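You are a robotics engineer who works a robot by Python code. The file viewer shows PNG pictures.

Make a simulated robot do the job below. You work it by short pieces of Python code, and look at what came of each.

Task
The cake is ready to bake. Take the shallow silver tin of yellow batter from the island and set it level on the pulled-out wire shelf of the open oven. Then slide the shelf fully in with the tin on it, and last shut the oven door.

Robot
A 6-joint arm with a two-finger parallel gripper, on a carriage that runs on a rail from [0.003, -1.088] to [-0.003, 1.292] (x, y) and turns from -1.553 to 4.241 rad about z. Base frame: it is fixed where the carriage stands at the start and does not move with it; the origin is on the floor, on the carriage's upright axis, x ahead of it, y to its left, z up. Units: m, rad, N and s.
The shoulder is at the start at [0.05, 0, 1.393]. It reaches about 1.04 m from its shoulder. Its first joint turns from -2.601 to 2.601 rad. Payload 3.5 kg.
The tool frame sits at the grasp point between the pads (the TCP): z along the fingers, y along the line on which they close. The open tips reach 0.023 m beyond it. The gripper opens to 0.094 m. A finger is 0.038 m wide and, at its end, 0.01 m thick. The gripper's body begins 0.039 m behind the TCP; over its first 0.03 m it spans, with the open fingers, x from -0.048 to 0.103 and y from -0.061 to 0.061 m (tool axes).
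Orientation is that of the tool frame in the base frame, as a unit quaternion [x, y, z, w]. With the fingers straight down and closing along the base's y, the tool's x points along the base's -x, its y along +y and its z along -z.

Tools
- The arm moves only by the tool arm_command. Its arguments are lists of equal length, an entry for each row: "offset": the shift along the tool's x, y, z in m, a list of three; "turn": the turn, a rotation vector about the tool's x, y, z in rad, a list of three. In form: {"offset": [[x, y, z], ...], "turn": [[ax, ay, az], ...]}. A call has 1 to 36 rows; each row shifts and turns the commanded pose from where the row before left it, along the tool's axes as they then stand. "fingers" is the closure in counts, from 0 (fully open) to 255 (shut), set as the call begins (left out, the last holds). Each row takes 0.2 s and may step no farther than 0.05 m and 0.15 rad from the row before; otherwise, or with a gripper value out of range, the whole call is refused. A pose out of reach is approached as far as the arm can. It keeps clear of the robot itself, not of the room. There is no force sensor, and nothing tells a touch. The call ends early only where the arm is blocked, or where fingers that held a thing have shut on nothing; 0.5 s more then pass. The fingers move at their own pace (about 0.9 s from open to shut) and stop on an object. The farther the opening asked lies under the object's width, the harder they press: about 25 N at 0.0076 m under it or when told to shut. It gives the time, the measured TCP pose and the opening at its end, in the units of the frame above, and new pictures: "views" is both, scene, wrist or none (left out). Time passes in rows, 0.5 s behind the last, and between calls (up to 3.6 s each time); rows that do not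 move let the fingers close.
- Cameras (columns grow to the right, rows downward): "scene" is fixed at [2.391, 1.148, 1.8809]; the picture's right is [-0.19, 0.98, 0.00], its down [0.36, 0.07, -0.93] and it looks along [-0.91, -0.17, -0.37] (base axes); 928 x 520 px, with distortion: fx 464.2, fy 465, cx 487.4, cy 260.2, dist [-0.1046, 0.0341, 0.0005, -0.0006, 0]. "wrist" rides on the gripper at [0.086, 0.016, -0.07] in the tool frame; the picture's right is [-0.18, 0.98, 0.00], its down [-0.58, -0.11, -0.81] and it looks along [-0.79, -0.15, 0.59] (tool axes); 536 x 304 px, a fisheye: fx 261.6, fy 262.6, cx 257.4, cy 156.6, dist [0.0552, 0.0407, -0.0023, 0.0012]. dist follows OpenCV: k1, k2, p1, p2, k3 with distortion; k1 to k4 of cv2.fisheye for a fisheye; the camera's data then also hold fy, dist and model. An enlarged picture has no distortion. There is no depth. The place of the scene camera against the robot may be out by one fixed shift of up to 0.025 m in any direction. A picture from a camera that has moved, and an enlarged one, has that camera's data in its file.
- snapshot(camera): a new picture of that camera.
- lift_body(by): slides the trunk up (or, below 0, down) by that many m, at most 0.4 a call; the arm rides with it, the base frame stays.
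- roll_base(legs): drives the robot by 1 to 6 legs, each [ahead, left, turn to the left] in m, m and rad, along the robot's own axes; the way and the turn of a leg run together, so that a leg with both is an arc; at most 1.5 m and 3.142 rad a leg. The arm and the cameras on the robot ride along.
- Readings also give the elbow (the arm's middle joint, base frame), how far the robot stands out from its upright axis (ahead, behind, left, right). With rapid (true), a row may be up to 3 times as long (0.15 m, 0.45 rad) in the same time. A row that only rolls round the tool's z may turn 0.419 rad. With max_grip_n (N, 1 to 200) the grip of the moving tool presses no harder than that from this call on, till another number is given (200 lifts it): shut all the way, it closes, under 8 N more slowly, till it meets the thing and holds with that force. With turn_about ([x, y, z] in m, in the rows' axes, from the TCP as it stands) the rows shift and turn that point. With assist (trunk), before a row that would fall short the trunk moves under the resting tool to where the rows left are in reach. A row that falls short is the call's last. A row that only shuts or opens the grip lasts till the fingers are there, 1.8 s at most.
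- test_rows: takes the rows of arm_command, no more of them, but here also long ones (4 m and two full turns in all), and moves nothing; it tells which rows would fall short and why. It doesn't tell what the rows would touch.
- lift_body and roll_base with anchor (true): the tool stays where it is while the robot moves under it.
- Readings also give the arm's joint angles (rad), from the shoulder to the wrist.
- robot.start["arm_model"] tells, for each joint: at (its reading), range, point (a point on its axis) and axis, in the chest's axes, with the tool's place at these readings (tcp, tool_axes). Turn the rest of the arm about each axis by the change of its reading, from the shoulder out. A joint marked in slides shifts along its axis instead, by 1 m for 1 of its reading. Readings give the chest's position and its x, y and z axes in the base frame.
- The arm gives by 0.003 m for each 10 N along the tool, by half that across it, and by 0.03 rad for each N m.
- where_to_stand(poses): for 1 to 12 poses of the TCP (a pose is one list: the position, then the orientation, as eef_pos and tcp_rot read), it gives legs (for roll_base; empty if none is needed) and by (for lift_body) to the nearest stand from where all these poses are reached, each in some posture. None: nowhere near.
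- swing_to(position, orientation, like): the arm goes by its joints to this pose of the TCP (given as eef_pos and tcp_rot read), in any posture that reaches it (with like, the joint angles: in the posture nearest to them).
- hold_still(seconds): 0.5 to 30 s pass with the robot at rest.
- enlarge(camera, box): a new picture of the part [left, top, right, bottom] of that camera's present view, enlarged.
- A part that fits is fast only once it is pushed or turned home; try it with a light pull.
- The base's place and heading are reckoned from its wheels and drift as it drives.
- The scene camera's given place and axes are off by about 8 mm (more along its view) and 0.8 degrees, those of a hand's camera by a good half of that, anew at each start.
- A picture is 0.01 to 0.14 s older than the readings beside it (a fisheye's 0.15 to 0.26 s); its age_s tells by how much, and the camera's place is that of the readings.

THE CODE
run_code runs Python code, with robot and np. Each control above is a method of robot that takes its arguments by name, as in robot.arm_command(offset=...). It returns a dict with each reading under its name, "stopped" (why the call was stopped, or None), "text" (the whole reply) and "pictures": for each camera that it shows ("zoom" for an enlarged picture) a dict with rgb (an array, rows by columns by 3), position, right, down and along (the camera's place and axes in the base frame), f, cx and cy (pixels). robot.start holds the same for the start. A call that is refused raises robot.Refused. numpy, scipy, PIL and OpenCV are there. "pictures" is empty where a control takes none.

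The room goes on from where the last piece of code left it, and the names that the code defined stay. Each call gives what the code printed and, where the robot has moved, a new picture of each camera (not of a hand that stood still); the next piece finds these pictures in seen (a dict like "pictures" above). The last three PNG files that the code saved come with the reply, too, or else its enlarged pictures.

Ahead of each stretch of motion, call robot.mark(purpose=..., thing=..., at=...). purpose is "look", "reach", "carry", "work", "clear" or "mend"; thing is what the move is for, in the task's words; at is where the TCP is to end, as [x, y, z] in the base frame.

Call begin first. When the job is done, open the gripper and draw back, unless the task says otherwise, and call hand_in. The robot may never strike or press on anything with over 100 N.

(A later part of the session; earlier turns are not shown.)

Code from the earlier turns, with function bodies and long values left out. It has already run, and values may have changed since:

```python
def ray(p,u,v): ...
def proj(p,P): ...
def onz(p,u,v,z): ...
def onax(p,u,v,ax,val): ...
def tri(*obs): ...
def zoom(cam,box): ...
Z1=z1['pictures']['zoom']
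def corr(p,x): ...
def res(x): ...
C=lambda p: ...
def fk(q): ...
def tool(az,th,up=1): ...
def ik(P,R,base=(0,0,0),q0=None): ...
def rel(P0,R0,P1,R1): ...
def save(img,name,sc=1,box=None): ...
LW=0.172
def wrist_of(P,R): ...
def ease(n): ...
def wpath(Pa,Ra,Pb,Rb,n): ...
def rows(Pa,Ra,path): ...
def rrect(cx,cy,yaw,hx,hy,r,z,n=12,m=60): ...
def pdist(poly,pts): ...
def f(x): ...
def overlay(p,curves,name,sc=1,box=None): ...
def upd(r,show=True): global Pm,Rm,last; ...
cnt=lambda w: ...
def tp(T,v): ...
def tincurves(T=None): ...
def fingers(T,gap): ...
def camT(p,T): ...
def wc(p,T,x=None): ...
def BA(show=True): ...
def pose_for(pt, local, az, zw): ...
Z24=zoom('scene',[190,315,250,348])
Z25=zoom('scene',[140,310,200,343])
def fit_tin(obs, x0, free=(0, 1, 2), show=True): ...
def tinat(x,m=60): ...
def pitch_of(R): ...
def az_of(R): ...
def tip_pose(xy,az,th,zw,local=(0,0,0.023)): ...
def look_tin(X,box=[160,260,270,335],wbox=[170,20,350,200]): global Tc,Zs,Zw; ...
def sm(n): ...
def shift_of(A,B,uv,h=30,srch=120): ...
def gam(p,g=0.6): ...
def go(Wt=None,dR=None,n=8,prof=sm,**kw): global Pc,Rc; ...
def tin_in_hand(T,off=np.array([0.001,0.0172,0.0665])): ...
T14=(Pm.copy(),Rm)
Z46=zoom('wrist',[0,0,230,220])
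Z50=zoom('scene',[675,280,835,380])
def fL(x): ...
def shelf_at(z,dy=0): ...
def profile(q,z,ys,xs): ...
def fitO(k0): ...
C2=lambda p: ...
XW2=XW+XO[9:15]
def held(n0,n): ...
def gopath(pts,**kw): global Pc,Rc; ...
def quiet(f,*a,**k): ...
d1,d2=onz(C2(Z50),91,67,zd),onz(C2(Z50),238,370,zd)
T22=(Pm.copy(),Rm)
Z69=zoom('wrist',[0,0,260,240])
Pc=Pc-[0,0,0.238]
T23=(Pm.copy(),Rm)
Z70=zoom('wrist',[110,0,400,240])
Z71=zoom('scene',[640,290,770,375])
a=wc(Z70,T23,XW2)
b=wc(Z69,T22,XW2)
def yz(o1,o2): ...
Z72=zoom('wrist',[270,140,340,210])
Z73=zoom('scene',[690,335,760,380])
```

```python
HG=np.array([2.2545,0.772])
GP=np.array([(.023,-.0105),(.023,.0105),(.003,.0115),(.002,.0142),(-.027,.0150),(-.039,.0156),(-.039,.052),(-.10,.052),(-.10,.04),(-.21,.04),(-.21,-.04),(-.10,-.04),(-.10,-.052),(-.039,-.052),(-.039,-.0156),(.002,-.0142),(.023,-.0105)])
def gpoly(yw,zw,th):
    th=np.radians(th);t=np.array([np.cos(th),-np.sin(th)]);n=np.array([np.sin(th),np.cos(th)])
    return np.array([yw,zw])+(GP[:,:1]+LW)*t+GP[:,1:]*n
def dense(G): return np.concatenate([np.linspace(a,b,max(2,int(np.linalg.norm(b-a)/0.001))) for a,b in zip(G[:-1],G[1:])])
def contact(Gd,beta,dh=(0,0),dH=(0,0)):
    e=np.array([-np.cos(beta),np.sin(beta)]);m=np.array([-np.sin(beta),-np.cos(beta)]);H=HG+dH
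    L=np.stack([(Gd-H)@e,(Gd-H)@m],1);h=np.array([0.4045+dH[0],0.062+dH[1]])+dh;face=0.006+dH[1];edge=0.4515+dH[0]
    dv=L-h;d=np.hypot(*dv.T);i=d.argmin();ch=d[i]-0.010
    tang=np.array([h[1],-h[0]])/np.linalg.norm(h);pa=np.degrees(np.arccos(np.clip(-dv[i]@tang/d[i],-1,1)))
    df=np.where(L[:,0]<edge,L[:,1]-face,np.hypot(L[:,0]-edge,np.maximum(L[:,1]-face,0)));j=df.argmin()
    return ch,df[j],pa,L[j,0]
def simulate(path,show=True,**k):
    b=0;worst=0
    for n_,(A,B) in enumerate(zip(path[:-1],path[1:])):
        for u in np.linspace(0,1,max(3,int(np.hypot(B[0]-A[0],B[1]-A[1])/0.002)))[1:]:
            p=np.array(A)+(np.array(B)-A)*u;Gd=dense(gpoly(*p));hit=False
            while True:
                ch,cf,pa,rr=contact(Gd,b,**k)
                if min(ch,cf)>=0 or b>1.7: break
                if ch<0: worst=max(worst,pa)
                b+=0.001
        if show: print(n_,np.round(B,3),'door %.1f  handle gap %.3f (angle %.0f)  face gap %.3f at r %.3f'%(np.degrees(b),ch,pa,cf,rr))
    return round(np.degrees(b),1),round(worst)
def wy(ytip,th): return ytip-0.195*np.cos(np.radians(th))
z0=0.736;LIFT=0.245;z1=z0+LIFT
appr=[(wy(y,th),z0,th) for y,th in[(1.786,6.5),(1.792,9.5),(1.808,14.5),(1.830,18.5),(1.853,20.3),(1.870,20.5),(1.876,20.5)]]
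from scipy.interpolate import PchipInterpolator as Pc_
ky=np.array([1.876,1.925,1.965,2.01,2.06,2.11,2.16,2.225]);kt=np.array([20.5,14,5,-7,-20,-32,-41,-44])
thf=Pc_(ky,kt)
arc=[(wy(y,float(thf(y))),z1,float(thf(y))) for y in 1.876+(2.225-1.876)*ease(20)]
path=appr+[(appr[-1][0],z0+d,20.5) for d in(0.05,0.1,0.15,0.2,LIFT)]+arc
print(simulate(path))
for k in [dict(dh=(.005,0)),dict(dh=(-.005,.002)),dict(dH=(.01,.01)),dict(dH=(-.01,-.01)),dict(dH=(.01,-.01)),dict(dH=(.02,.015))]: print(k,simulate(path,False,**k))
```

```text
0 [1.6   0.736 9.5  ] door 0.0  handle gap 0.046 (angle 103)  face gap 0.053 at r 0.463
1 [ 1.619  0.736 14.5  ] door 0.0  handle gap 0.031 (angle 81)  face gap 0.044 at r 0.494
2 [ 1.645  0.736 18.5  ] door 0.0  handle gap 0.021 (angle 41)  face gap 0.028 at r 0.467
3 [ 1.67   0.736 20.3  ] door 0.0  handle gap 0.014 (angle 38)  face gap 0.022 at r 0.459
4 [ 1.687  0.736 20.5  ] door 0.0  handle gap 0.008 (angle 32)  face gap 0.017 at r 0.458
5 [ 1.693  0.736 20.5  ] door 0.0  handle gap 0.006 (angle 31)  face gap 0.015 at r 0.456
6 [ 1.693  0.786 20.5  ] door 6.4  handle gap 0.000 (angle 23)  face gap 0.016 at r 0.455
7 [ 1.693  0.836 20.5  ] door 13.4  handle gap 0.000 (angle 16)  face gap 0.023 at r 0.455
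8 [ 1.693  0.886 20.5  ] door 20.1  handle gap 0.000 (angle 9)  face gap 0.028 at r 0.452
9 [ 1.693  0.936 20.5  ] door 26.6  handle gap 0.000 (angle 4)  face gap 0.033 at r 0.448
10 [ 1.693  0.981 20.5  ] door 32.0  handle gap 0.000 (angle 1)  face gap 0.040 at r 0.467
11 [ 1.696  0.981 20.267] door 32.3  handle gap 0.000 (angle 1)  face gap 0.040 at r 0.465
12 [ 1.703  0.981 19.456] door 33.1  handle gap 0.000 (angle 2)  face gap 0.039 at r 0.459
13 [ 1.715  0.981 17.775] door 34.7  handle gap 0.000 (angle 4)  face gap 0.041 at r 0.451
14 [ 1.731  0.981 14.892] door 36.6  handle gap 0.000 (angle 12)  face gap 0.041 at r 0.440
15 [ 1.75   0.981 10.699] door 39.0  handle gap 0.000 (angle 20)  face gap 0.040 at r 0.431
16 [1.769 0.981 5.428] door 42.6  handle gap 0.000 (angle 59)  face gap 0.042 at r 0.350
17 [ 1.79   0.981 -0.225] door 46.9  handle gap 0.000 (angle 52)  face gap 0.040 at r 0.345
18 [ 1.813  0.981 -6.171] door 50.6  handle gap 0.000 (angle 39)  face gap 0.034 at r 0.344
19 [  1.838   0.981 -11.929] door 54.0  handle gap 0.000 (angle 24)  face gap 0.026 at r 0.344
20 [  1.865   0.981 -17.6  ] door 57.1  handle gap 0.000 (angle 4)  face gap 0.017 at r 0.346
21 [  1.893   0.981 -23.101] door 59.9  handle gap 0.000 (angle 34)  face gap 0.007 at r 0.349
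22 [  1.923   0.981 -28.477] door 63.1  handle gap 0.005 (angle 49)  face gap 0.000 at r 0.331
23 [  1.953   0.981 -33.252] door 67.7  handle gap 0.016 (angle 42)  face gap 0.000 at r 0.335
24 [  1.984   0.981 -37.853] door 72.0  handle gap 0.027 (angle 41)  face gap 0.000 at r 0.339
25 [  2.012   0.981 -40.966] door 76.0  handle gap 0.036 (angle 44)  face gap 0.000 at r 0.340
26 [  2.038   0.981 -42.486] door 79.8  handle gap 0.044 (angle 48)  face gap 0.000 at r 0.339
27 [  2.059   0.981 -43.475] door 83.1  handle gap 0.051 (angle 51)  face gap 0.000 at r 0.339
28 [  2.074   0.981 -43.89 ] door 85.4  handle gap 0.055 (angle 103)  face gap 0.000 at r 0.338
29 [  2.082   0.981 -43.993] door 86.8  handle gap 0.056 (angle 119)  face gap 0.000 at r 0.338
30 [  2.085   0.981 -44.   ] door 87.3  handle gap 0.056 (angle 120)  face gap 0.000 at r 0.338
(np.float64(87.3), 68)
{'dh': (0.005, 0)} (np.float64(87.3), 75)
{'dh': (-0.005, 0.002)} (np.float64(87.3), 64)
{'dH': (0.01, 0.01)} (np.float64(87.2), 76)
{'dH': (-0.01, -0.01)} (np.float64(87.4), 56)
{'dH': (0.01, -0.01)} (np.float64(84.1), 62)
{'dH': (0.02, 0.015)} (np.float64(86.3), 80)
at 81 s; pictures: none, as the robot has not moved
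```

```python
def wrist_for(th,hz,hy,zw):
    a=np.radians(th);t=np.array([np.cos(a),-np.sin(a)]);n=np.array([np.sin(a),np.cos(a)]);d=(hz+LW)*t+hy*n
    pol=np.arcsin((zw+d[1]-HG[1])/0.4092);return HG[0]-0.4092*np.cos(pol)-d[0]
keys_=[(appr[-1][0],20.5)]+[(wrist_for(th,hz,hy,z1),th) for th,hz,hy in[(10,-0.010,0.0245),(0,-0.023,0.025),(-8,-0.029,0.027),(-16,-0.029,0.034),(-24,-0.029,0.042),(-31,-0.029,0.05)]]+[(1.95,-40),(2.02,-43.5),(2.085,-44)]
keys_=np.array(keys_);print(keys_)
sl=np.r_[0,np.cumsum(np.hypot(np.diff(keys_[:,0]),np.radians(np.diff(keys_[:,1]))*0.19))]
crv=Pc_(sl,keys_);arc=[(float(y),z1,float(th)) for y,th in crv(sl[-1]*ease(24))]
path=appr+[(appr[-1][0],z0+d,20.5) for d in(0.12,LIFT)]+arc
print(simulate(path))
for k in [dict(dh=(.005,0)),dict(dh=(-.005,.002)),dict(dH=(.01,.01)),dict(dH=(-.01,-.01)),dict(dH=(.01,-.01)),dict(dH=(.02,.015))]: print(k,simulate(path,False,**k))
```

```text
[[  1.6933  20.5   ]
 [  1.7366  10.    ]
 [  1.7698   0.    ]
 [  1.7971  -8.    ]
 [  1.829  -16.    ]
 [  1.8687 -24.    ]
 [  1.9097 -31.    ]
 [  1.95   -40.    ]
 [  2.02   -43.5   ]
 [  2.085  -44.    ]]
0 [1.6   0.736 9.5  ] door 0.0  handle gap 0.046 (angle 103)  face gap 0.053 at r 0.463
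1 [ 1.619  0.736 14.5  ] door 0.0  handle gap 0.031 (angle 81)  face gap 0.044 at r 0.494
2 [ 1.645  0.736 18.5  ] door 0.0  handle gap 0.021 (angle 41)  face gap 0.028 at r 0.467
3 [ 1.67   0.736 20.3  ] door 0.0  handle gap 0.014 (angle 38)  face gap 0.022 at r 0.459
4 [ 1.687  0.736 20.5  ] door 0.0  handle gap 0.008 (angle 32)  face gap 0.017 at r 0.458
5 [ 1.693  0.736 20.5  ] door 0.0  handle gap 0.006 (angle 31)  face gap 0.015 at r 0.456
6 [ 1.693  0.856 20.5  ] door 16.1  handle gap 0.000 (angle 14)  face gap 0.025 at r 0.453
7 [ 1.693  0.981 20.5  ] door 32.0  handle gap 0.000 (angle 1)  face gap 0.040 at r 0.467
8 [ 1.695  0.981 20.055] door 32.4  handle gap 0.000 (angle 1)  face gap 0.040 at r 0.465
9 [ 1.701  0.981 18.703] door 33.3  handle gap 0.000 (angle 4)  face gap 0.040 at r 0.461
10 [ 1.711  0.981 16.387] door 35.1  handle gap 0.000 (angle 7)  face gap 0.044 at r 0.455
11 [ 1.725  0.981 13.027] door 37.2  handle gap 0.000 (angle 12)  face gap 0.046 at r 0.448
12 [1.742 0.981 8.528] door 39.6  handle gap 0.000 (angle 22)  face gap 0.047 at r 0.441
13 [1.759 0.981 3.363] door 42.1  handle gap 0.000 (angle 28)  face gap 0.041 at r 0.362
14 [ 1.776  0.981 -1.8  ] door 44.4  handle gap 0.000 (angle 37)  face gap 0.032 at r 0.361
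15 [ 1.793  0.981 -6.882] door 46.8  handle gap 0.000 (angle 44)  face gap 0.024 at r 0.361
16 [  1.811   0.981 -11.697] door 49.6  handle gap 0.000 (angle 35)  face gap 0.020 at r 0.362
17 [  1.83    0.981 -16.221] door 52.3  handle gap 0.000 (angle 30)  face gap 0.016 at r 0.363
18 [  1.85    0.981 -20.377] door 54.8  handle gap 0.000 (angle 25)  face gap 0.013 at r 0.364
19 [  1.87    0.981 -24.268] door 57.2  handle gap 0.000 (angle 18)  face gap 0.010 at r 0.365
20 [  1.891   0.981 -27.798] door 59.5  handle gap 0.000 (angle 11)  face gap 0.006 at r 0.366
21 [  1.912   0.981 -31.484] door 61.7  handle gap 0.000 (angle 4)  face gap 0.001 at r 0.347
22 [  1.931   0.981 -36.409] door 64.1  handle gap 0.006 (angle 2)  face gap 0.000 at r 0.355
23 [  1.951   0.981 -40.075] door 66.6  handle gap 0.012 (angle 8)  face gap 0.000 at r 0.358
24 [  1.974   0.981 -41.764] door 69.8  handle gap 0.019 (angle 21)  face gap 0.000 at r 0.355
25 [  1.998   0.981 -42.946] door 73.3  handle gap 0.027 (angle 34)  face gap 0.000 at r 0.351
26 [  2.022   0.981 -43.53 ] door 77.1  handle gap 0.037 (angle 42)  face gap 0.000 at r 0.346
27 [  2.045   0.981 -43.788] door 80.6  handle gap 0.045 (angle 48)  face gap 0.000 at r 0.342
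28 [  2.062   0.981 -43.928] door 83.5  handle gap 0.052 (angle 51)  face gap 0.000 at r 0.340
29 [  2.075   0.981 -43.985] door 85.6  handle gap 0.055 (angle 103)  face gap 0.000 at r 0.338
30 [  2.082   0.981 -43.999] door 86.9  handle gap 0.056 (angle 119)  face gap 0.000 at r 0.338
31 [  2.085   0.981 -44.   ] door 87.3  handle gap 0.056 (angle 120)  face gap 0.000 at r 0.338
(np.float64(87.3), 49)
{'dh': (0.005, 0)} (np.float64(87.3), 57)
{'dh': (-0.005, 0.002)} (np.float64(87.3), 52)
{'dH': (0.01, 0.01)} (np.float64(87.3), 64)
{'dH': (-0.01, -0.01)} (np.float64(87.4), 66)
{'dH': (0.01, -0.01)} (np.float64(84.1), 54)
{'dH': (0.02, 0.015)} (np.float64(86.3), 71)
at 81 s; pictures: none, as the robot has not moved
```

```python
robot.mark(purpose='reach',thing='oven door',at=[0.29,1.854,0.676])
r=upd(robot.lift_body(by=-0.027),False);Pc,Rc=Pm.copy(),Rm
r=gopath([(x,y,th) for x,y,th in[(0.328,1.792,9.5),(0.32,1.808,14.5),(0.309,1.830,18.5),(0.298,1.853,20.3),(0.292,1.870,20.5),(0.29,1.876,20.5)]])
T24=(Pm.copy(),Rm);Z74=zoom('wrist',[150,0,440,240]);c=wc(gam(Z74,.5),T24,XW2)
overlay(c,[np.linspace([0.15,1.85,0.71],[0.4,1.85,0.71],100),np.linspace([0.1,1.803,0.766],[0.57,1.803,0.766],100)],'a.png',2)
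```

```text
time_s: 83.2
eef_pos: [0.2894, 1.853, 0.676]
tcp_rot: [0.003, 0.822, 0.57, 0.004]
finger_gap: 0.0001
joint angles: [0.688, 0.0, 0.035, 0.023, 1.035, -0.756, 0.405]
elbow: [0.2258, 1.6145, 0.7344]
joints allow a turn about the tool's z of: [2.443, -3.316]
trunk travel left (down, up): [-0.261, 0.709]
robot x, y, heading: [-0.003, 1.2883, 1.567]
stands out: [0.59, 2.588, 0.232, 0.339]
chest position: [-0.0036, 1.2888, 0.736]
chest axes: [[0.0039, 1.0, 0.0], [-1.0, 0.0039, 0.0], [0.0, 0.0, 1.0]]
az 89.39 pitch 20.52 roll -0.18 wrist [0.2877 1.6919 0.7363]
tip [0.2896 1.8745 0.6679] asked [0.29  1.876 0.669]
at 83 s; pictures: scene, wrist, a.png
```

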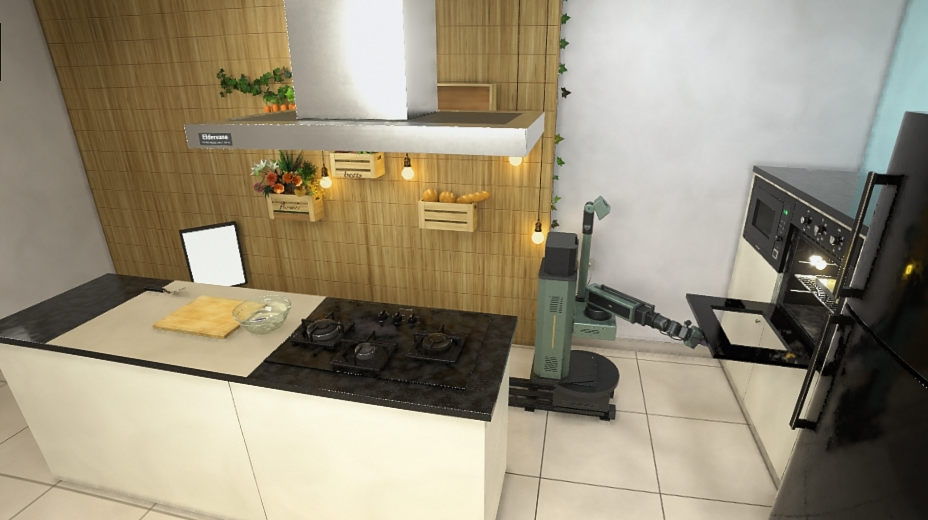

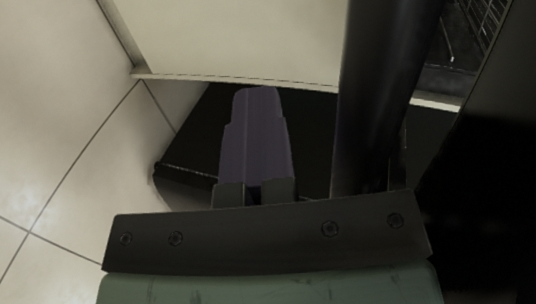

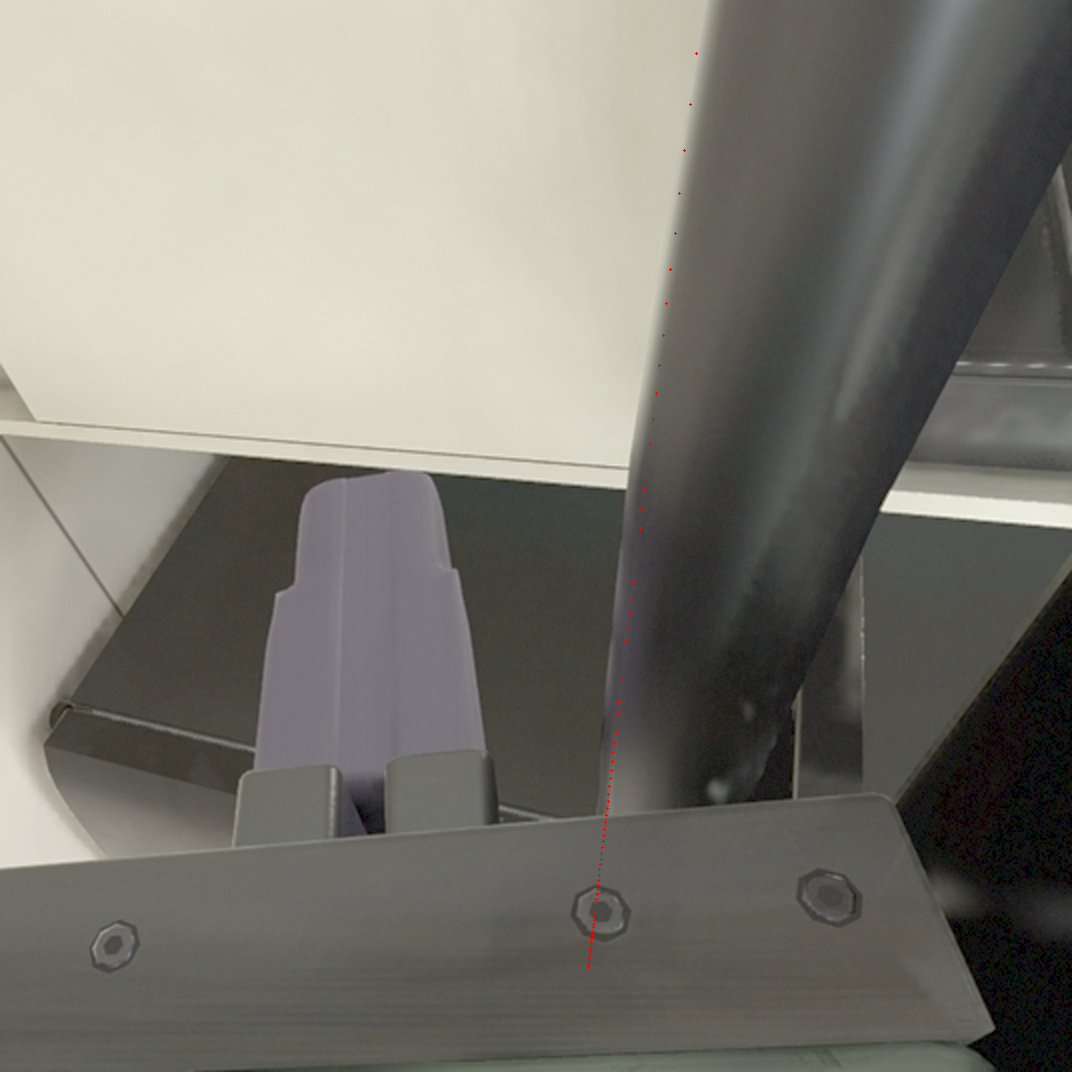

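```python
c=wc(Z74,T24,XW2)
ang=lambda q,u,v:np.arctan2(ray(q,u,v)[1][2],ray(q,u,v)[1][1])
for (p1,p2) in [((353,5),(530,82)),((338,100),(478,185)),((320,210),(440,255)),((305,330),(400,345))]:
    print(np.degrees(ang(c,*p1)),np.degrees(ang(c,*p2)),onax(c,*p1,1,1.83)[0])
a1,a2=ang(a,173,100),ang(a,227,100);c1,c2=ang(c,320,210),ang(c,440,255)
mk=lambda q,t:(q['position'],np.array([0,np.cos(t),np.sin(t)]))
Hc=yz(mk(a,(a1+a2)/2),mk(c,(c1+c2)/2));print(Hc,c['position'])
print('diam',2*np.linalg.norm((Hc-a['position'])[1:])*np.sin((a2-a1)/2),2*np.linalg.norm((Hc-c['position'])[1:])*np.sin((c2-c1)/2))
print('in tool',Rm.inv().apply(np.r_[Pm[0],Hc[1:]]-Pm))
Z75=zoom('scene',[665,305,745,375]);overlay(C2(gam(Z75,.6)),[np.linspace([0.15,*Hc[1:]],[0.4,*Hc[1:]],30)],'a.png')
```

```text
-4.635318818307742 14.560286496987988 0.20533476149939417
-5.04674944068062 14.146117029807366 0.21191215220729082
-5.862534830257808 13.383196792746457 0.22339434016986554
-6.432011893245071 13.350548255392402 0.24589280420194326
[0.2373 1.8295 0.7175] [0.1941 1.7915 0.715 ]
diam 0.016974435676138006 0.012748234994847386
in tool [-0.0004  0.0307 -0.0365]
at 83 s; pictures: a.png
```

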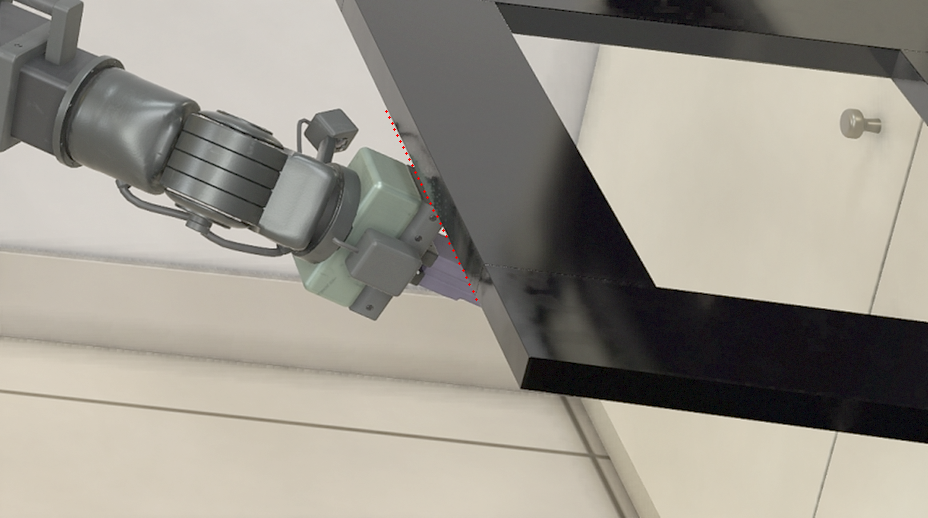

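```python
Z76=zoom('scene',[690,335,760,380]);print(shift_of(Z73,Z76,(325,235),40,40))
def edges(q,rowsv,u0,u1):
    g=q['rgb'].astype(float).mean(2);out=[]
    for v in rowsv:
        d=np.diff(g[v,u0:u1]);out.append((u0+d.argmin()+.5,u0+d.argmax()+.5,v))
    return out
for u1,u2,v in edges(a,[2,40,80,120,160],110,290):
    print('A',v,u1,u2,np.degrees([ang(a,u1,v),ang(a,u2,v)]),onax(a,(u1+u2)/2,v,1,1.85))
for u1,u2,v in edges(c,[2,40,80,120,160,200,230],280,400):
    print('C',v,u1,np.degrees(ang(c,u1,v)),onax(c,u1,v,1,1.85))
print('window near edge (under)',onz(c,535,280,0.766),onz(c,448,402,0.766),'cabinet foot',onz(c,0,217,0),onz(wc(Z46,T14,XW2),40,367,0))
Wn=robot.snapshot(camera='wrist')['pictures']['wrist'];print(camT(Wn,T24),camT(Z70,T23))
overlay(wc(gam(Wn,.45),T24,XW2),[np.linspace([0.15,1.85,0.71],[0.4,1.85,0.71],100),np.linspace([0.1,1.901,0.766],[0.48,1.901,0.766],100)],'a.png',2)
```

```text
((325, 235), 0.9995615482330322)
A 2 137.5 201.5 [-22.9981 -16.3223] [0.2707 1.85   0.71  ]
A 40 151.5 210.5 [-22.9613 -16.4127] [0.2811 1.85   0.7099]
A 80 165.5 221.5 [-23.0021 -16.3348] [0.2935 1.85   0.71  ]
A 120 180.5 231.5 [-22.9247 -16.3764] [0.3079 1.85   0.71  ]
A 160 194.5 242.5 [-22.9693 -16.2822] [0.3247 1.85   0.7101]
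C 2 353.5 -4.621681791455578 [0.2109 1.85   0.7103]
C 40 346.5 -4.878411351680277 [0.2145 1.85   0.71  ]
C 80 341.5 -4.907507274382361 [0.2188 1.85   0.71  ]
C 120 334.5 -5.197270526312061 [0.2238 1.85   0.7097]
C 160 327.5 -5.5381036020972845 [0.2296 1.85   0.7094]
C 200 319.5 -6.098339007596441 [0.2367 1.85   0.7088]
C 230 314.5 -6.429676657386352 [0.2429 1.85   0.7084]
window near edge (under) [0.2936 1.8968 0.766 ] [0.366  1.8936 0.766 ] cabinet foot [0.6453 2.2931 0.    ] [0.5968 2.2566 0.    ]
(array([ 0.0841,  0.0153, -0.0688]), array([-0.6776, -0.8149,  1.6117])) (array([ 0.0856,  0.0159, -0.0683]), array([-0.6782, -0.8169,  1.6117]))
at 83 s; pictures: a.png
```

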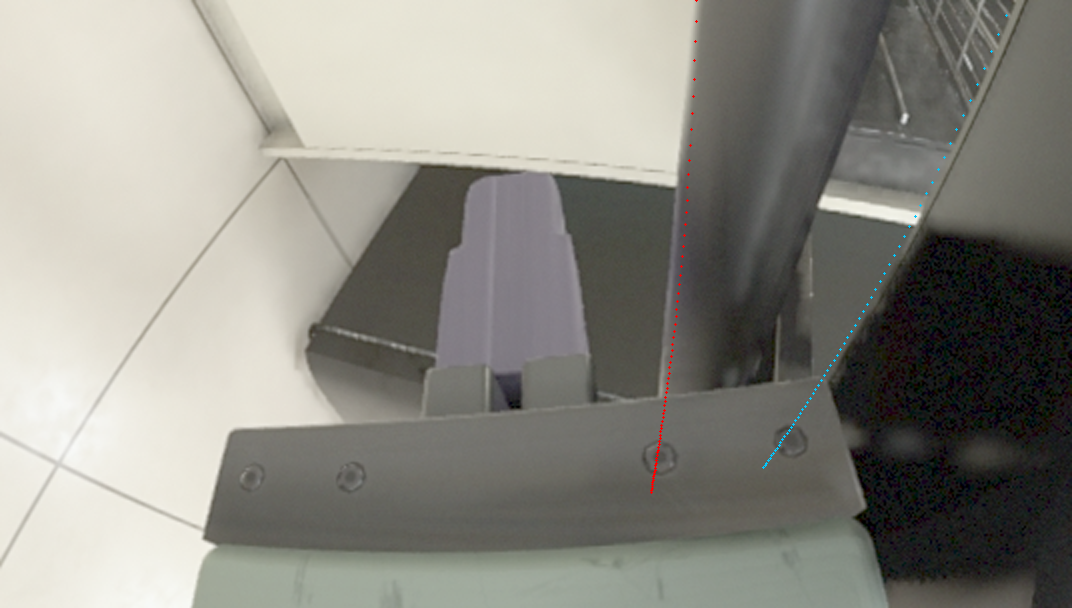

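```python
robot.mark(purpose='work',thing='oven door',at=[0.29,2.228,1.10])
r=upd(robot.lift_body(by=0.035),False);print(r['chest axes'][2],pitch_of(Rm),r['stopped'])
Z76=zoom('scene',[690,335,760,380]);print(shift_of(Z73,Z76,(325,235),40,90))
if r['stopped'] is None and abs(r['chest axes'][2][1])<0.002:
    r=upd(robot.lift_body(by=0.21))
T25=(Pm.copy(),Rm);Z77=zoom('scene',[660,225,850,360]);save(gam(Z77,.7)['rgb'],'a.png')
Z78=zoom('wrist',[150,0,440,240]);save(gam(Z78,.5)['rgb'],'b.png',2)
```

```text
[0.0, 0.0, 1.0] 20.7762727867011 None
((340, 184), 0.965101957321167)
time_s: 87.2
eef_pos: [0.2913, 1.8527, 0.9208]
tcp_rot: [0.004, 0.822, 0.569, 0.004]
finger_gap: 0.0001
joint angles: [0.689, 0.0, 0.037, 0.023, 1.033, -0.759, 0.405]
elbow: [0.2251, 1.6152, 0.9814]
trunk travel left (down, up): [-0.506, 0.464]
robot x, y, heading: [-0.003, 1.2883, 1.567]
stands out: [0.589, 2.588, 0.232, 0.34]
chest position: [-0.0032, 1.2892, 0.9819]
chest axes: [[0.0039, 1.0, 0.0], [-1.0, 0.0039, 0.0], [0.0, 0.0, 1.0]]
az 89.32 pitch 20.62 roll -0.12 wrist [0.2894 1.6917 0.9814]
at 87 s; pictures: scene, wrist, a.png, b.png
```

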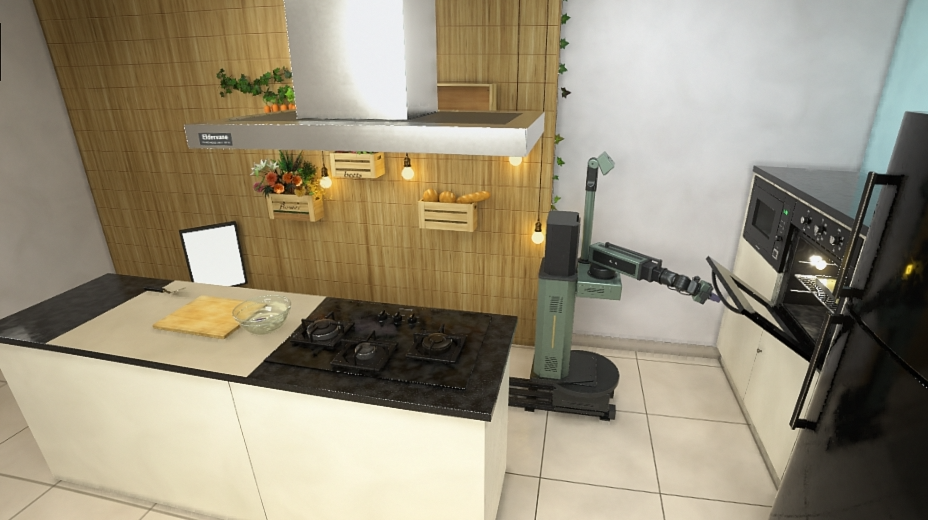

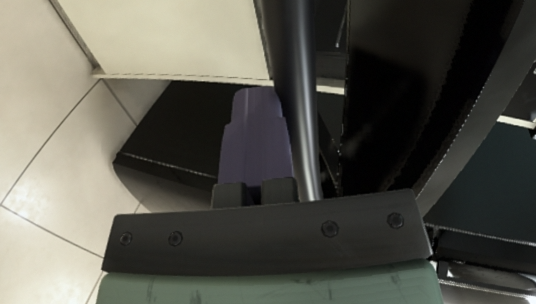

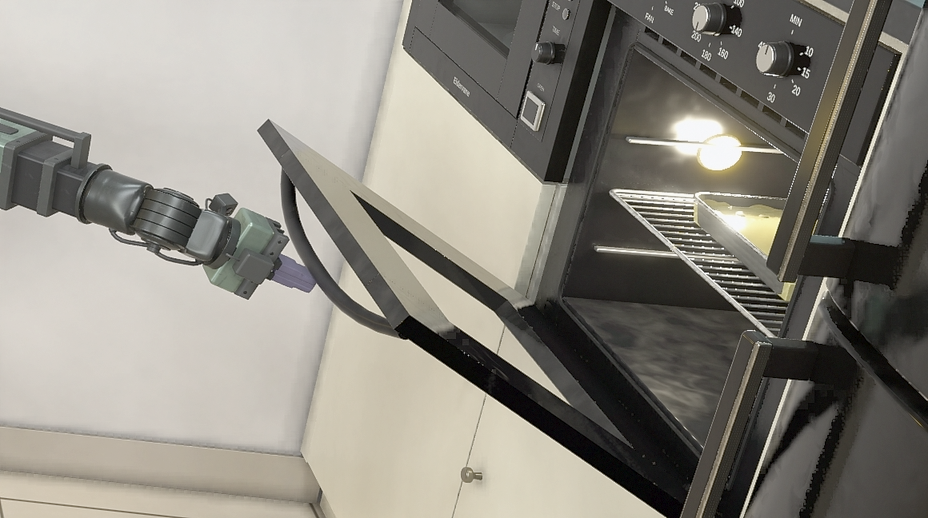

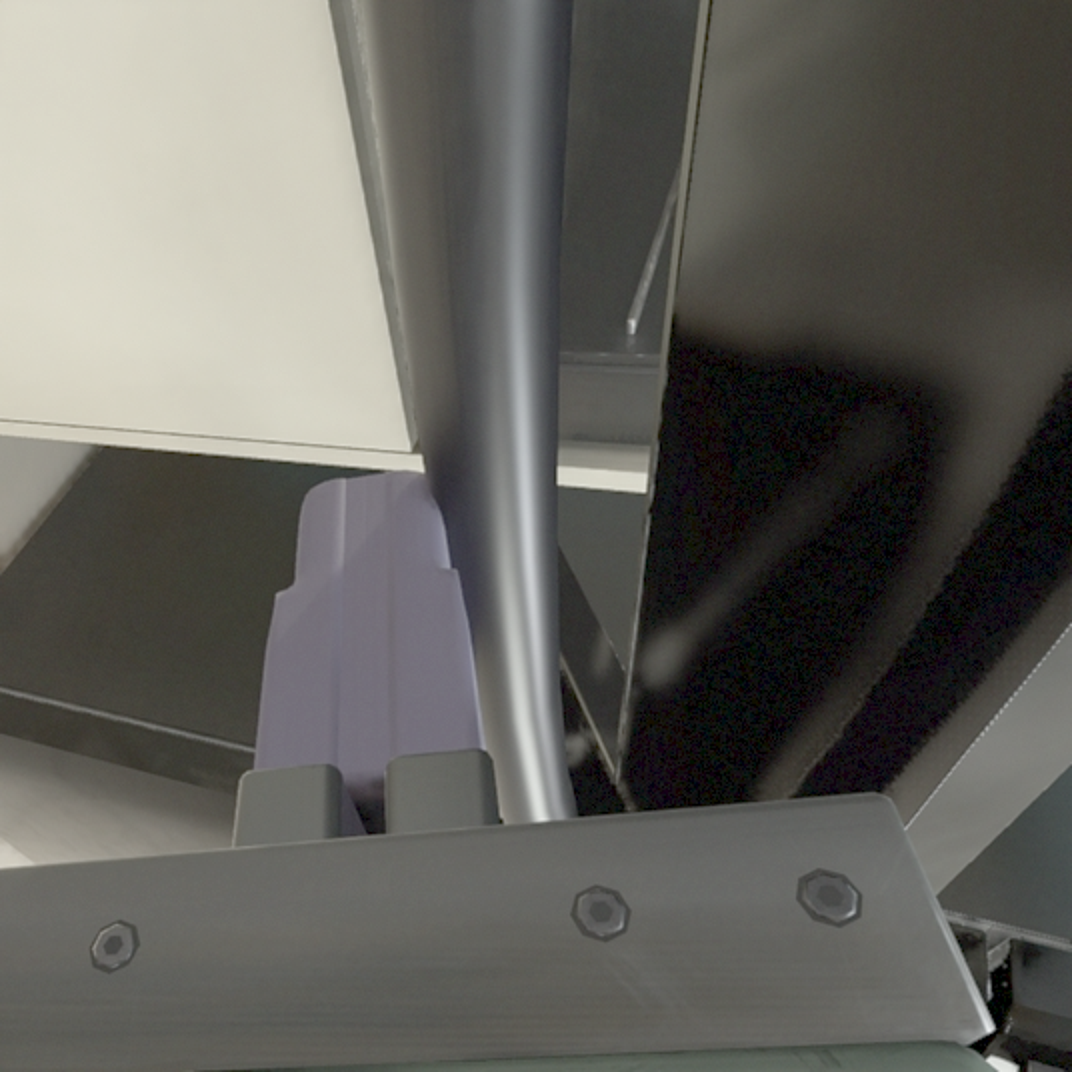

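```python
c0=onz(C2(Z50),238,370,0.787);c1=onax(C2(Z77),409,317,0,c0[0]);print(c0,c1,np.linalg.norm(c0[1:]-HG),np.linalg.norm(c1[1:]-HG))
Pc,Rc=Pm.copy(),Rm
pts=[(0.29-0.01*i/23,y+0.195*np.cos(np.radians(th)),th) for i,(y,z,th) in enumerate(arc)]
if abs(np.linalg.norm(c0[1:]-HG)-np.linalg.norm(c1[1:]-HG))<0.01:
    r=gopath(pts)
T26=(Pm.copy(),Rm);Z79=zoom('scene',[720,200,880,370]);save(gam(Z79,.7)['rgb'],'a.png')
Z80=zoom('wrist',[150,0,440,240]);save(gam(Z80,.5)['rgb'],'b.png',1)
```

```text
[0.5818 1.8027 0.787 ] [0.5818 1.8792 1.0116] 0.4520393743745336 0.44527443248154963
time_s: 92.5
eef_pos: [0.2765, 2.2098, 1.0983]
tcp_rot: [-0.001, 0.393, 0.919, -0.002]
finger_gap: 0.0001
joint angles: [0.356, 0.0, 0.204, 0.192, 2.786, -0.826, -1.068]
elbow: [0.2418, 1.9888, 0.9839]
joints allow a turn about the tool's z of: [4.014, -1.92]
trunk travel left (down, up): [-0.506, 0.464]
robot x, y, heading: [-0.003, 1.2883, 1.567]
stands out: [0.944, 2.588, 0.232, 0.328]
chest position: [-0.0029, 1.2877, 0.9801]
chest axes: [[0.0039, 1.0, 0.0], [-1.0, 0.0039, 0.0], [0.0, 0.0, 1.0]]
az 90.27 pitch -43.69 roll -0.02 wrist [0.2771 2.0854 0.9795]
tip [0.2764 2.2264 1.1142] asked [0.28   2.2253 1.1168]
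at 92 s; pictures: scene, wrist, a.png, b.png
```

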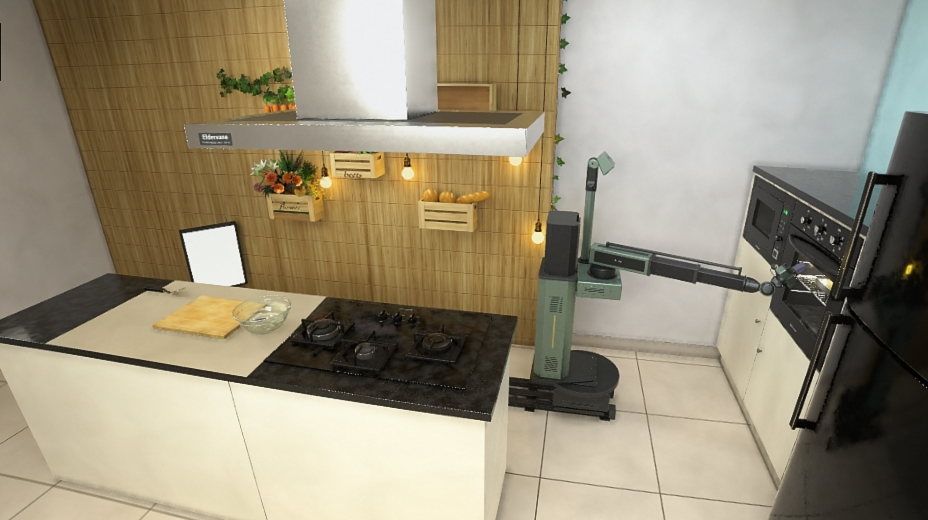

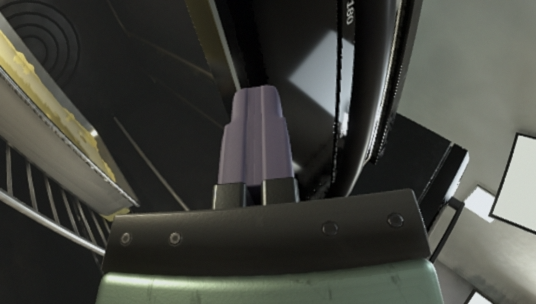

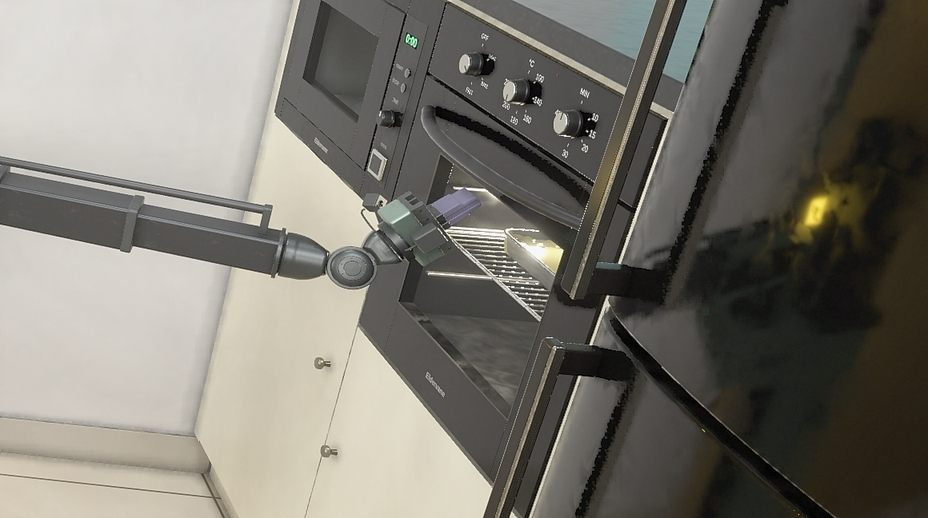

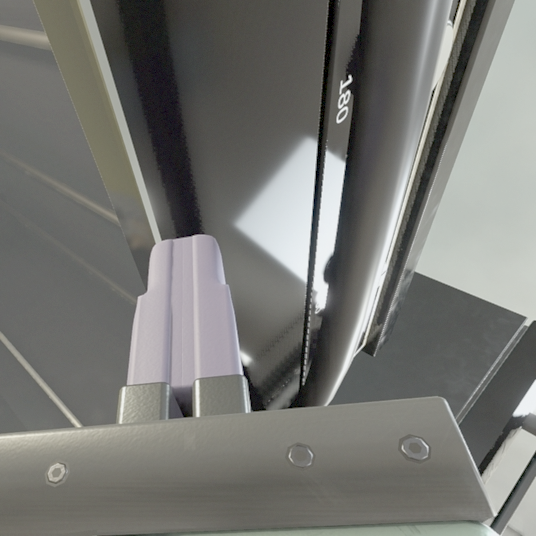

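```python
Z81=zoom('scene',[780,208,830,248]);save(gam(Z81,.55)['rgb'],'a.png')
Z82=zoom('wrist',[270,20,400,200]);save(gam(Z82,.6)['rgb'],'b.png',2)
Z83=zoom('scene',[770,245,850,335]);save(gam(Z83,.7)['rgb'],'c.png')
```

```text
at 92 s; pictures: a.png, b.png, c.png
```

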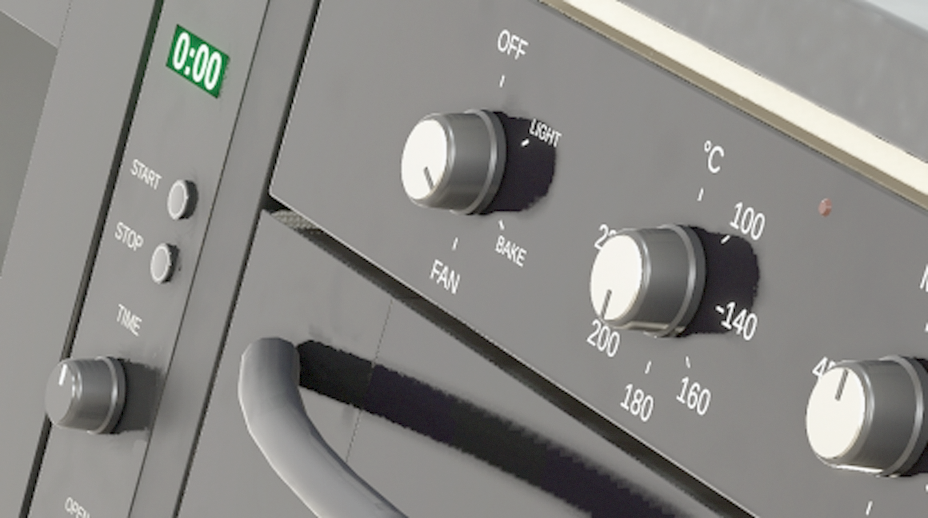

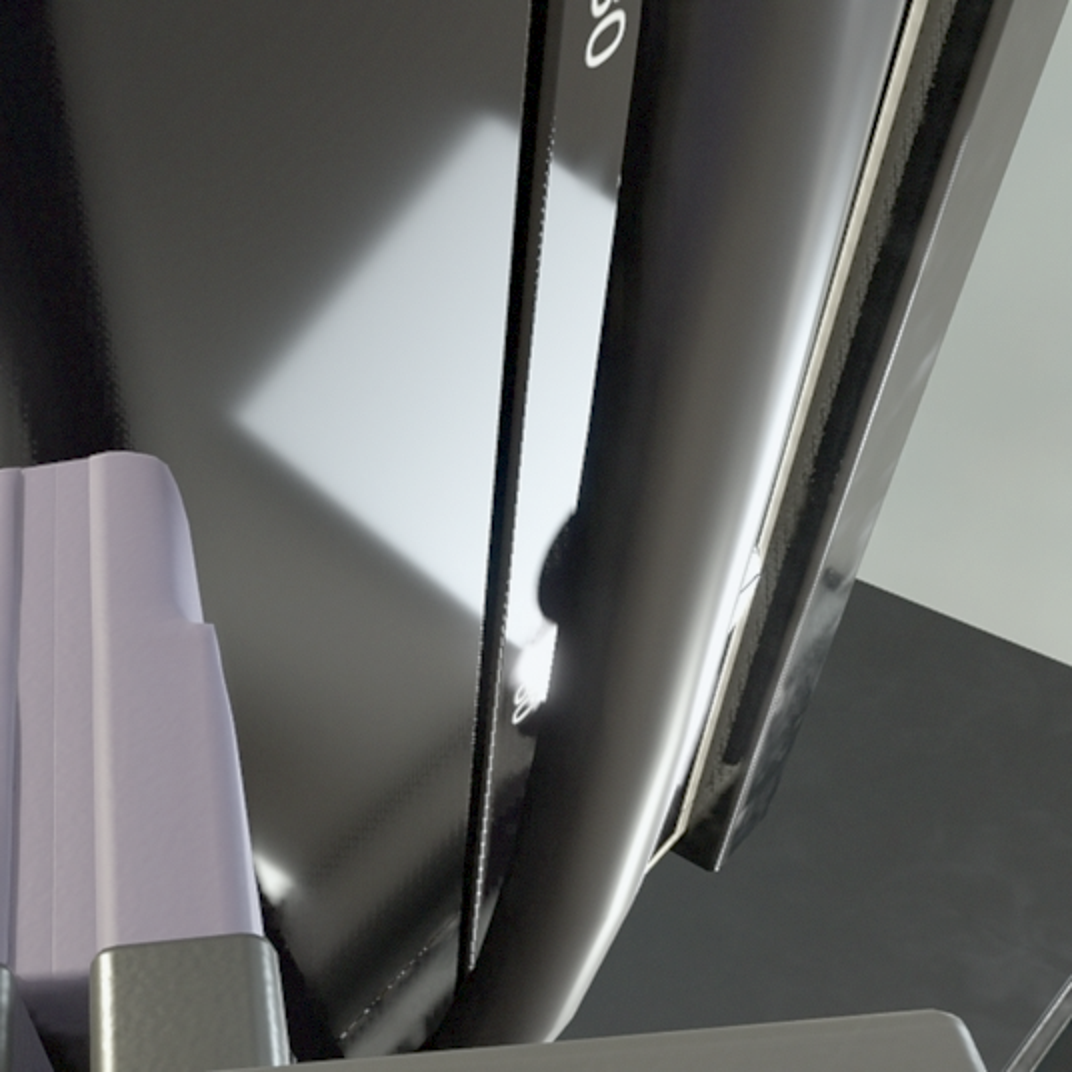

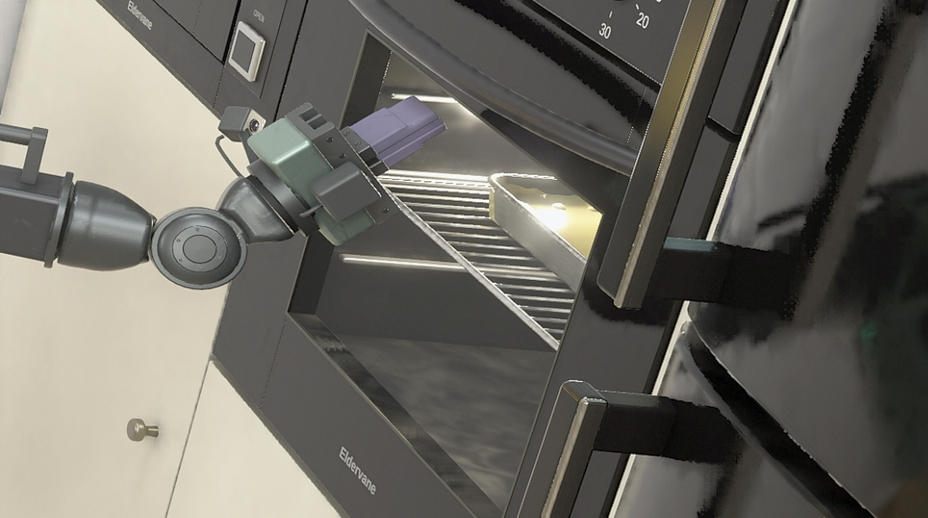

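```python
robot.mark(purpose='clear',thing='oven door',at=[0.277,2.0,1.098])
Pc,Rc=Pm.copy(),Rm
r=go([0,-0.21],None,7,prof=lambda n:np.array([.016,.048,.09,.132,.172,.2,.21])/.21,fingers=0)
Z84=zoom('scene',[780,208,830,248]);print('door corner',shift_of(Z81,Z84,(262,230),40,40))
Z85=zoom('scene',[760,205,870,345]);save(gam(Z85,.7)['rgb'],'a.png')
Z86=zoom('scene',[135,270,305,365]);save(np.vstack([Z1['rgb'],Z86['rgb']]),'b.png')
Z87=zoom('scene',[140,310,200,343]);uv,mx=shift_of(Z25,Z87,(106,298),50,200);print('board corner shift',onz(C(Z87),*uv,0.897)-onz(C(Z25),106,298,0.897))
Z88=zoom('scene',[190,315,250,348]);uv,mx=shift_of(Z24,Z88,(475,390),50,200);print('board corner shift',onz(C(Z88),*uv,0.889)-onz(C(Z24),475,390,0.889))
Z89=zoom('scene',[260,280,760,480]);save(gam(Z89,.8)['rgb'],'c.png')
```

```text
time_s: 93.8
eef_pos: [0.2775, 2.1082, 1.1004]
tcp_rot: [0.001, 0.393, 0.92, -0.002]
finger_gap: 0.094
joint angles: [0.407, 0.0, 0.157, 0.145, 2.747, -0.845, -1.005]
elbow: [0.2377, 1.8932, 0.9808]
out of reach, approached as far as the arm can: row 4 (row 4: the arm can't take that pose from this posture; short by 0.031 m and 0.0 rad)
joints allow a turn about the tool's z of: [4.014, -1.92]
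trunk travel left (down, up): [-0.506, 0.464]
robot x, y, heading: [-0.003, 1.2883, 1.567]
stands out: [0.877, 2.588, 0.232, 0.329]
chest position: [-0.0029, 1.2878, 0.9799]
chest axes: [[0.0039, 1.0, 0.0], [-1.0, 0.0039, 0.0], [0.0, 0.0, 1.0]]
az 89.98 pitch -43.74 roll 0.20 wrist [0.2775 1.9839 0.9815]
door corner ((262, 230), 0.9986999034881592)
board corner shift [-0.0336 -0.0036  0.    ]
board corner shift [-0.0244 -0.0034  0.    ]
at 94 s; pictures: scene, wrist, a.png, b.png, c.png
```

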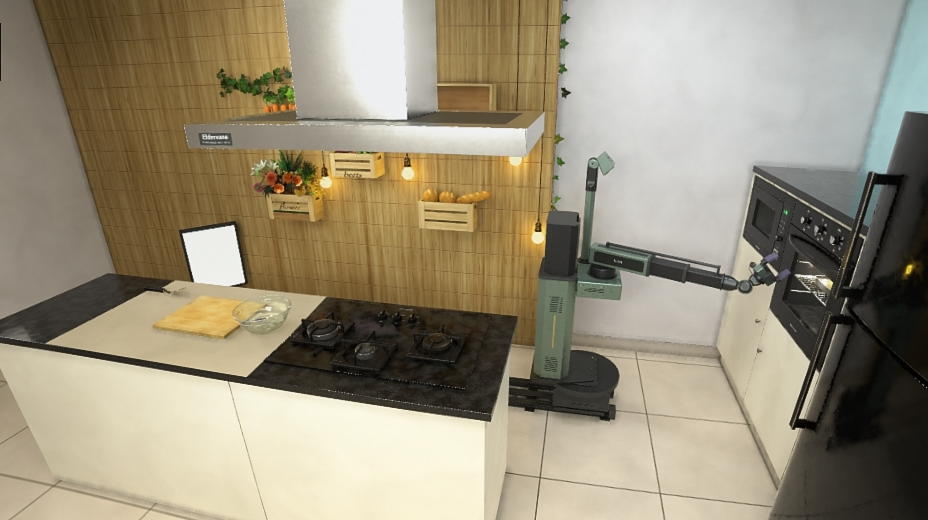

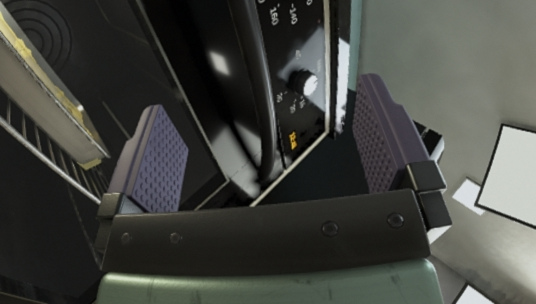

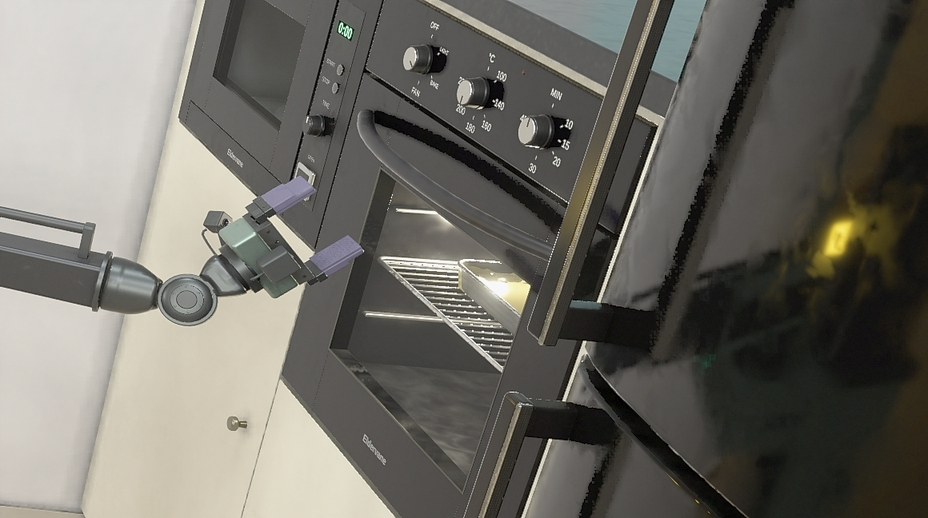

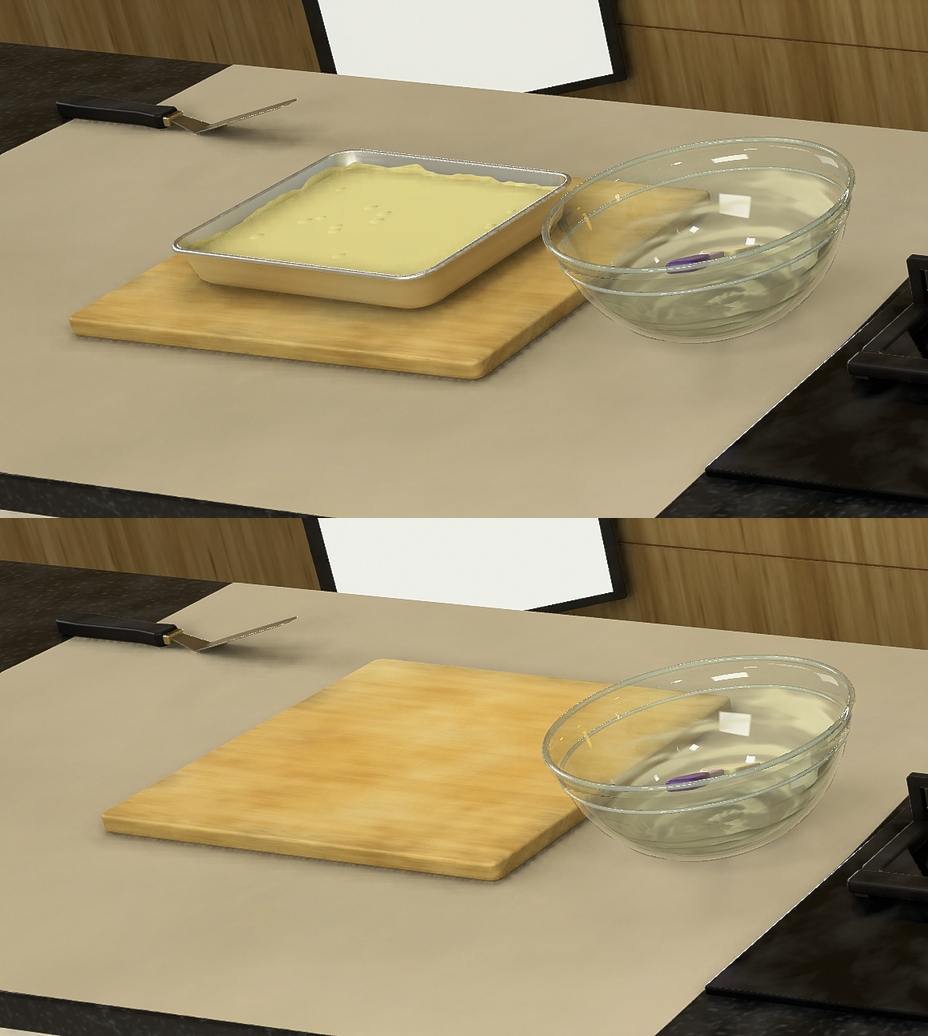

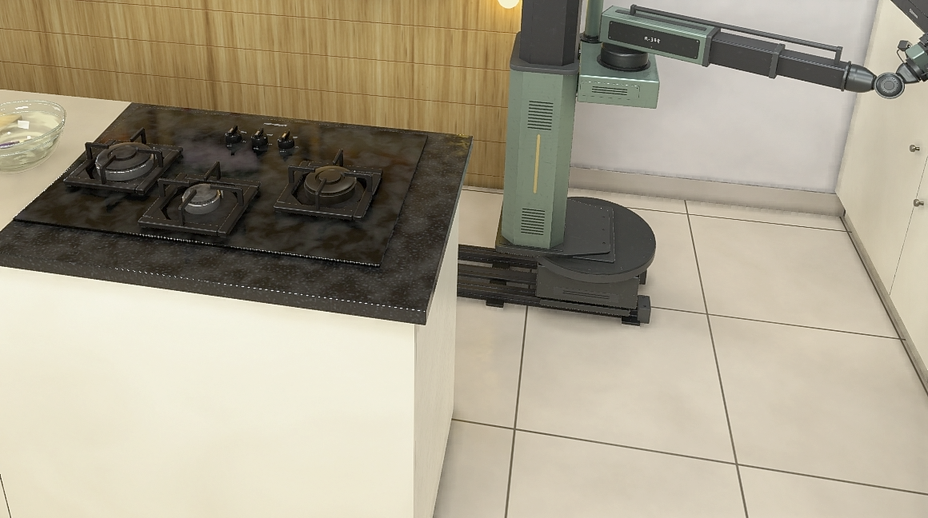

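```python
Pc,Rc=Pm.copy(),Rm
r=go([0,-0.11],None,6)
Z90=zoom('scene',[780,208,830,248]);print('door corner',shift_of(Z81,Z90,(262,230),40,40))
Z91=zoom('wrist',[0,0,400,220]);save(gam(Z91,.6)['rgb'],'a.png',2)
```

```text
time_s: 95.5
eef_pos: [0.2763, 1.9979, 1.1004]
tcp_rot: [0.001, 0.393, 0.92, -0.002]
finger_gap: 0.094
joint angles: [0.478, 0.0, 0.108, 0.096, 2.691, -0.876, -0.92]
elbow: [0.23, 1.7831, 0.9827]
joints allow a turn about the tool's z of: [0.0, 0.0]
trunk travel left (down, up): [-0.506, 0.464]
robot x, y, heading: [-0.003, 1.2883, 1.567]
stands out: [0.767, 2.588, 0.232, 0.33]
chest position: [-0.0029, 1.2878, 0.9799]
chest axes: [[0.0039, 1.0, -0.0001], [-1.0, 0.0039, 0.0], [0.0, 0.0001, 1.0]]
az 89.98 pitch -43.74 roll 0.20 wrist [0.2763 1.8736 0.9815]
door corner ((262, 230), 0.9986664652824402)
at 95 s; pictures: scene, wrist, a.png
```

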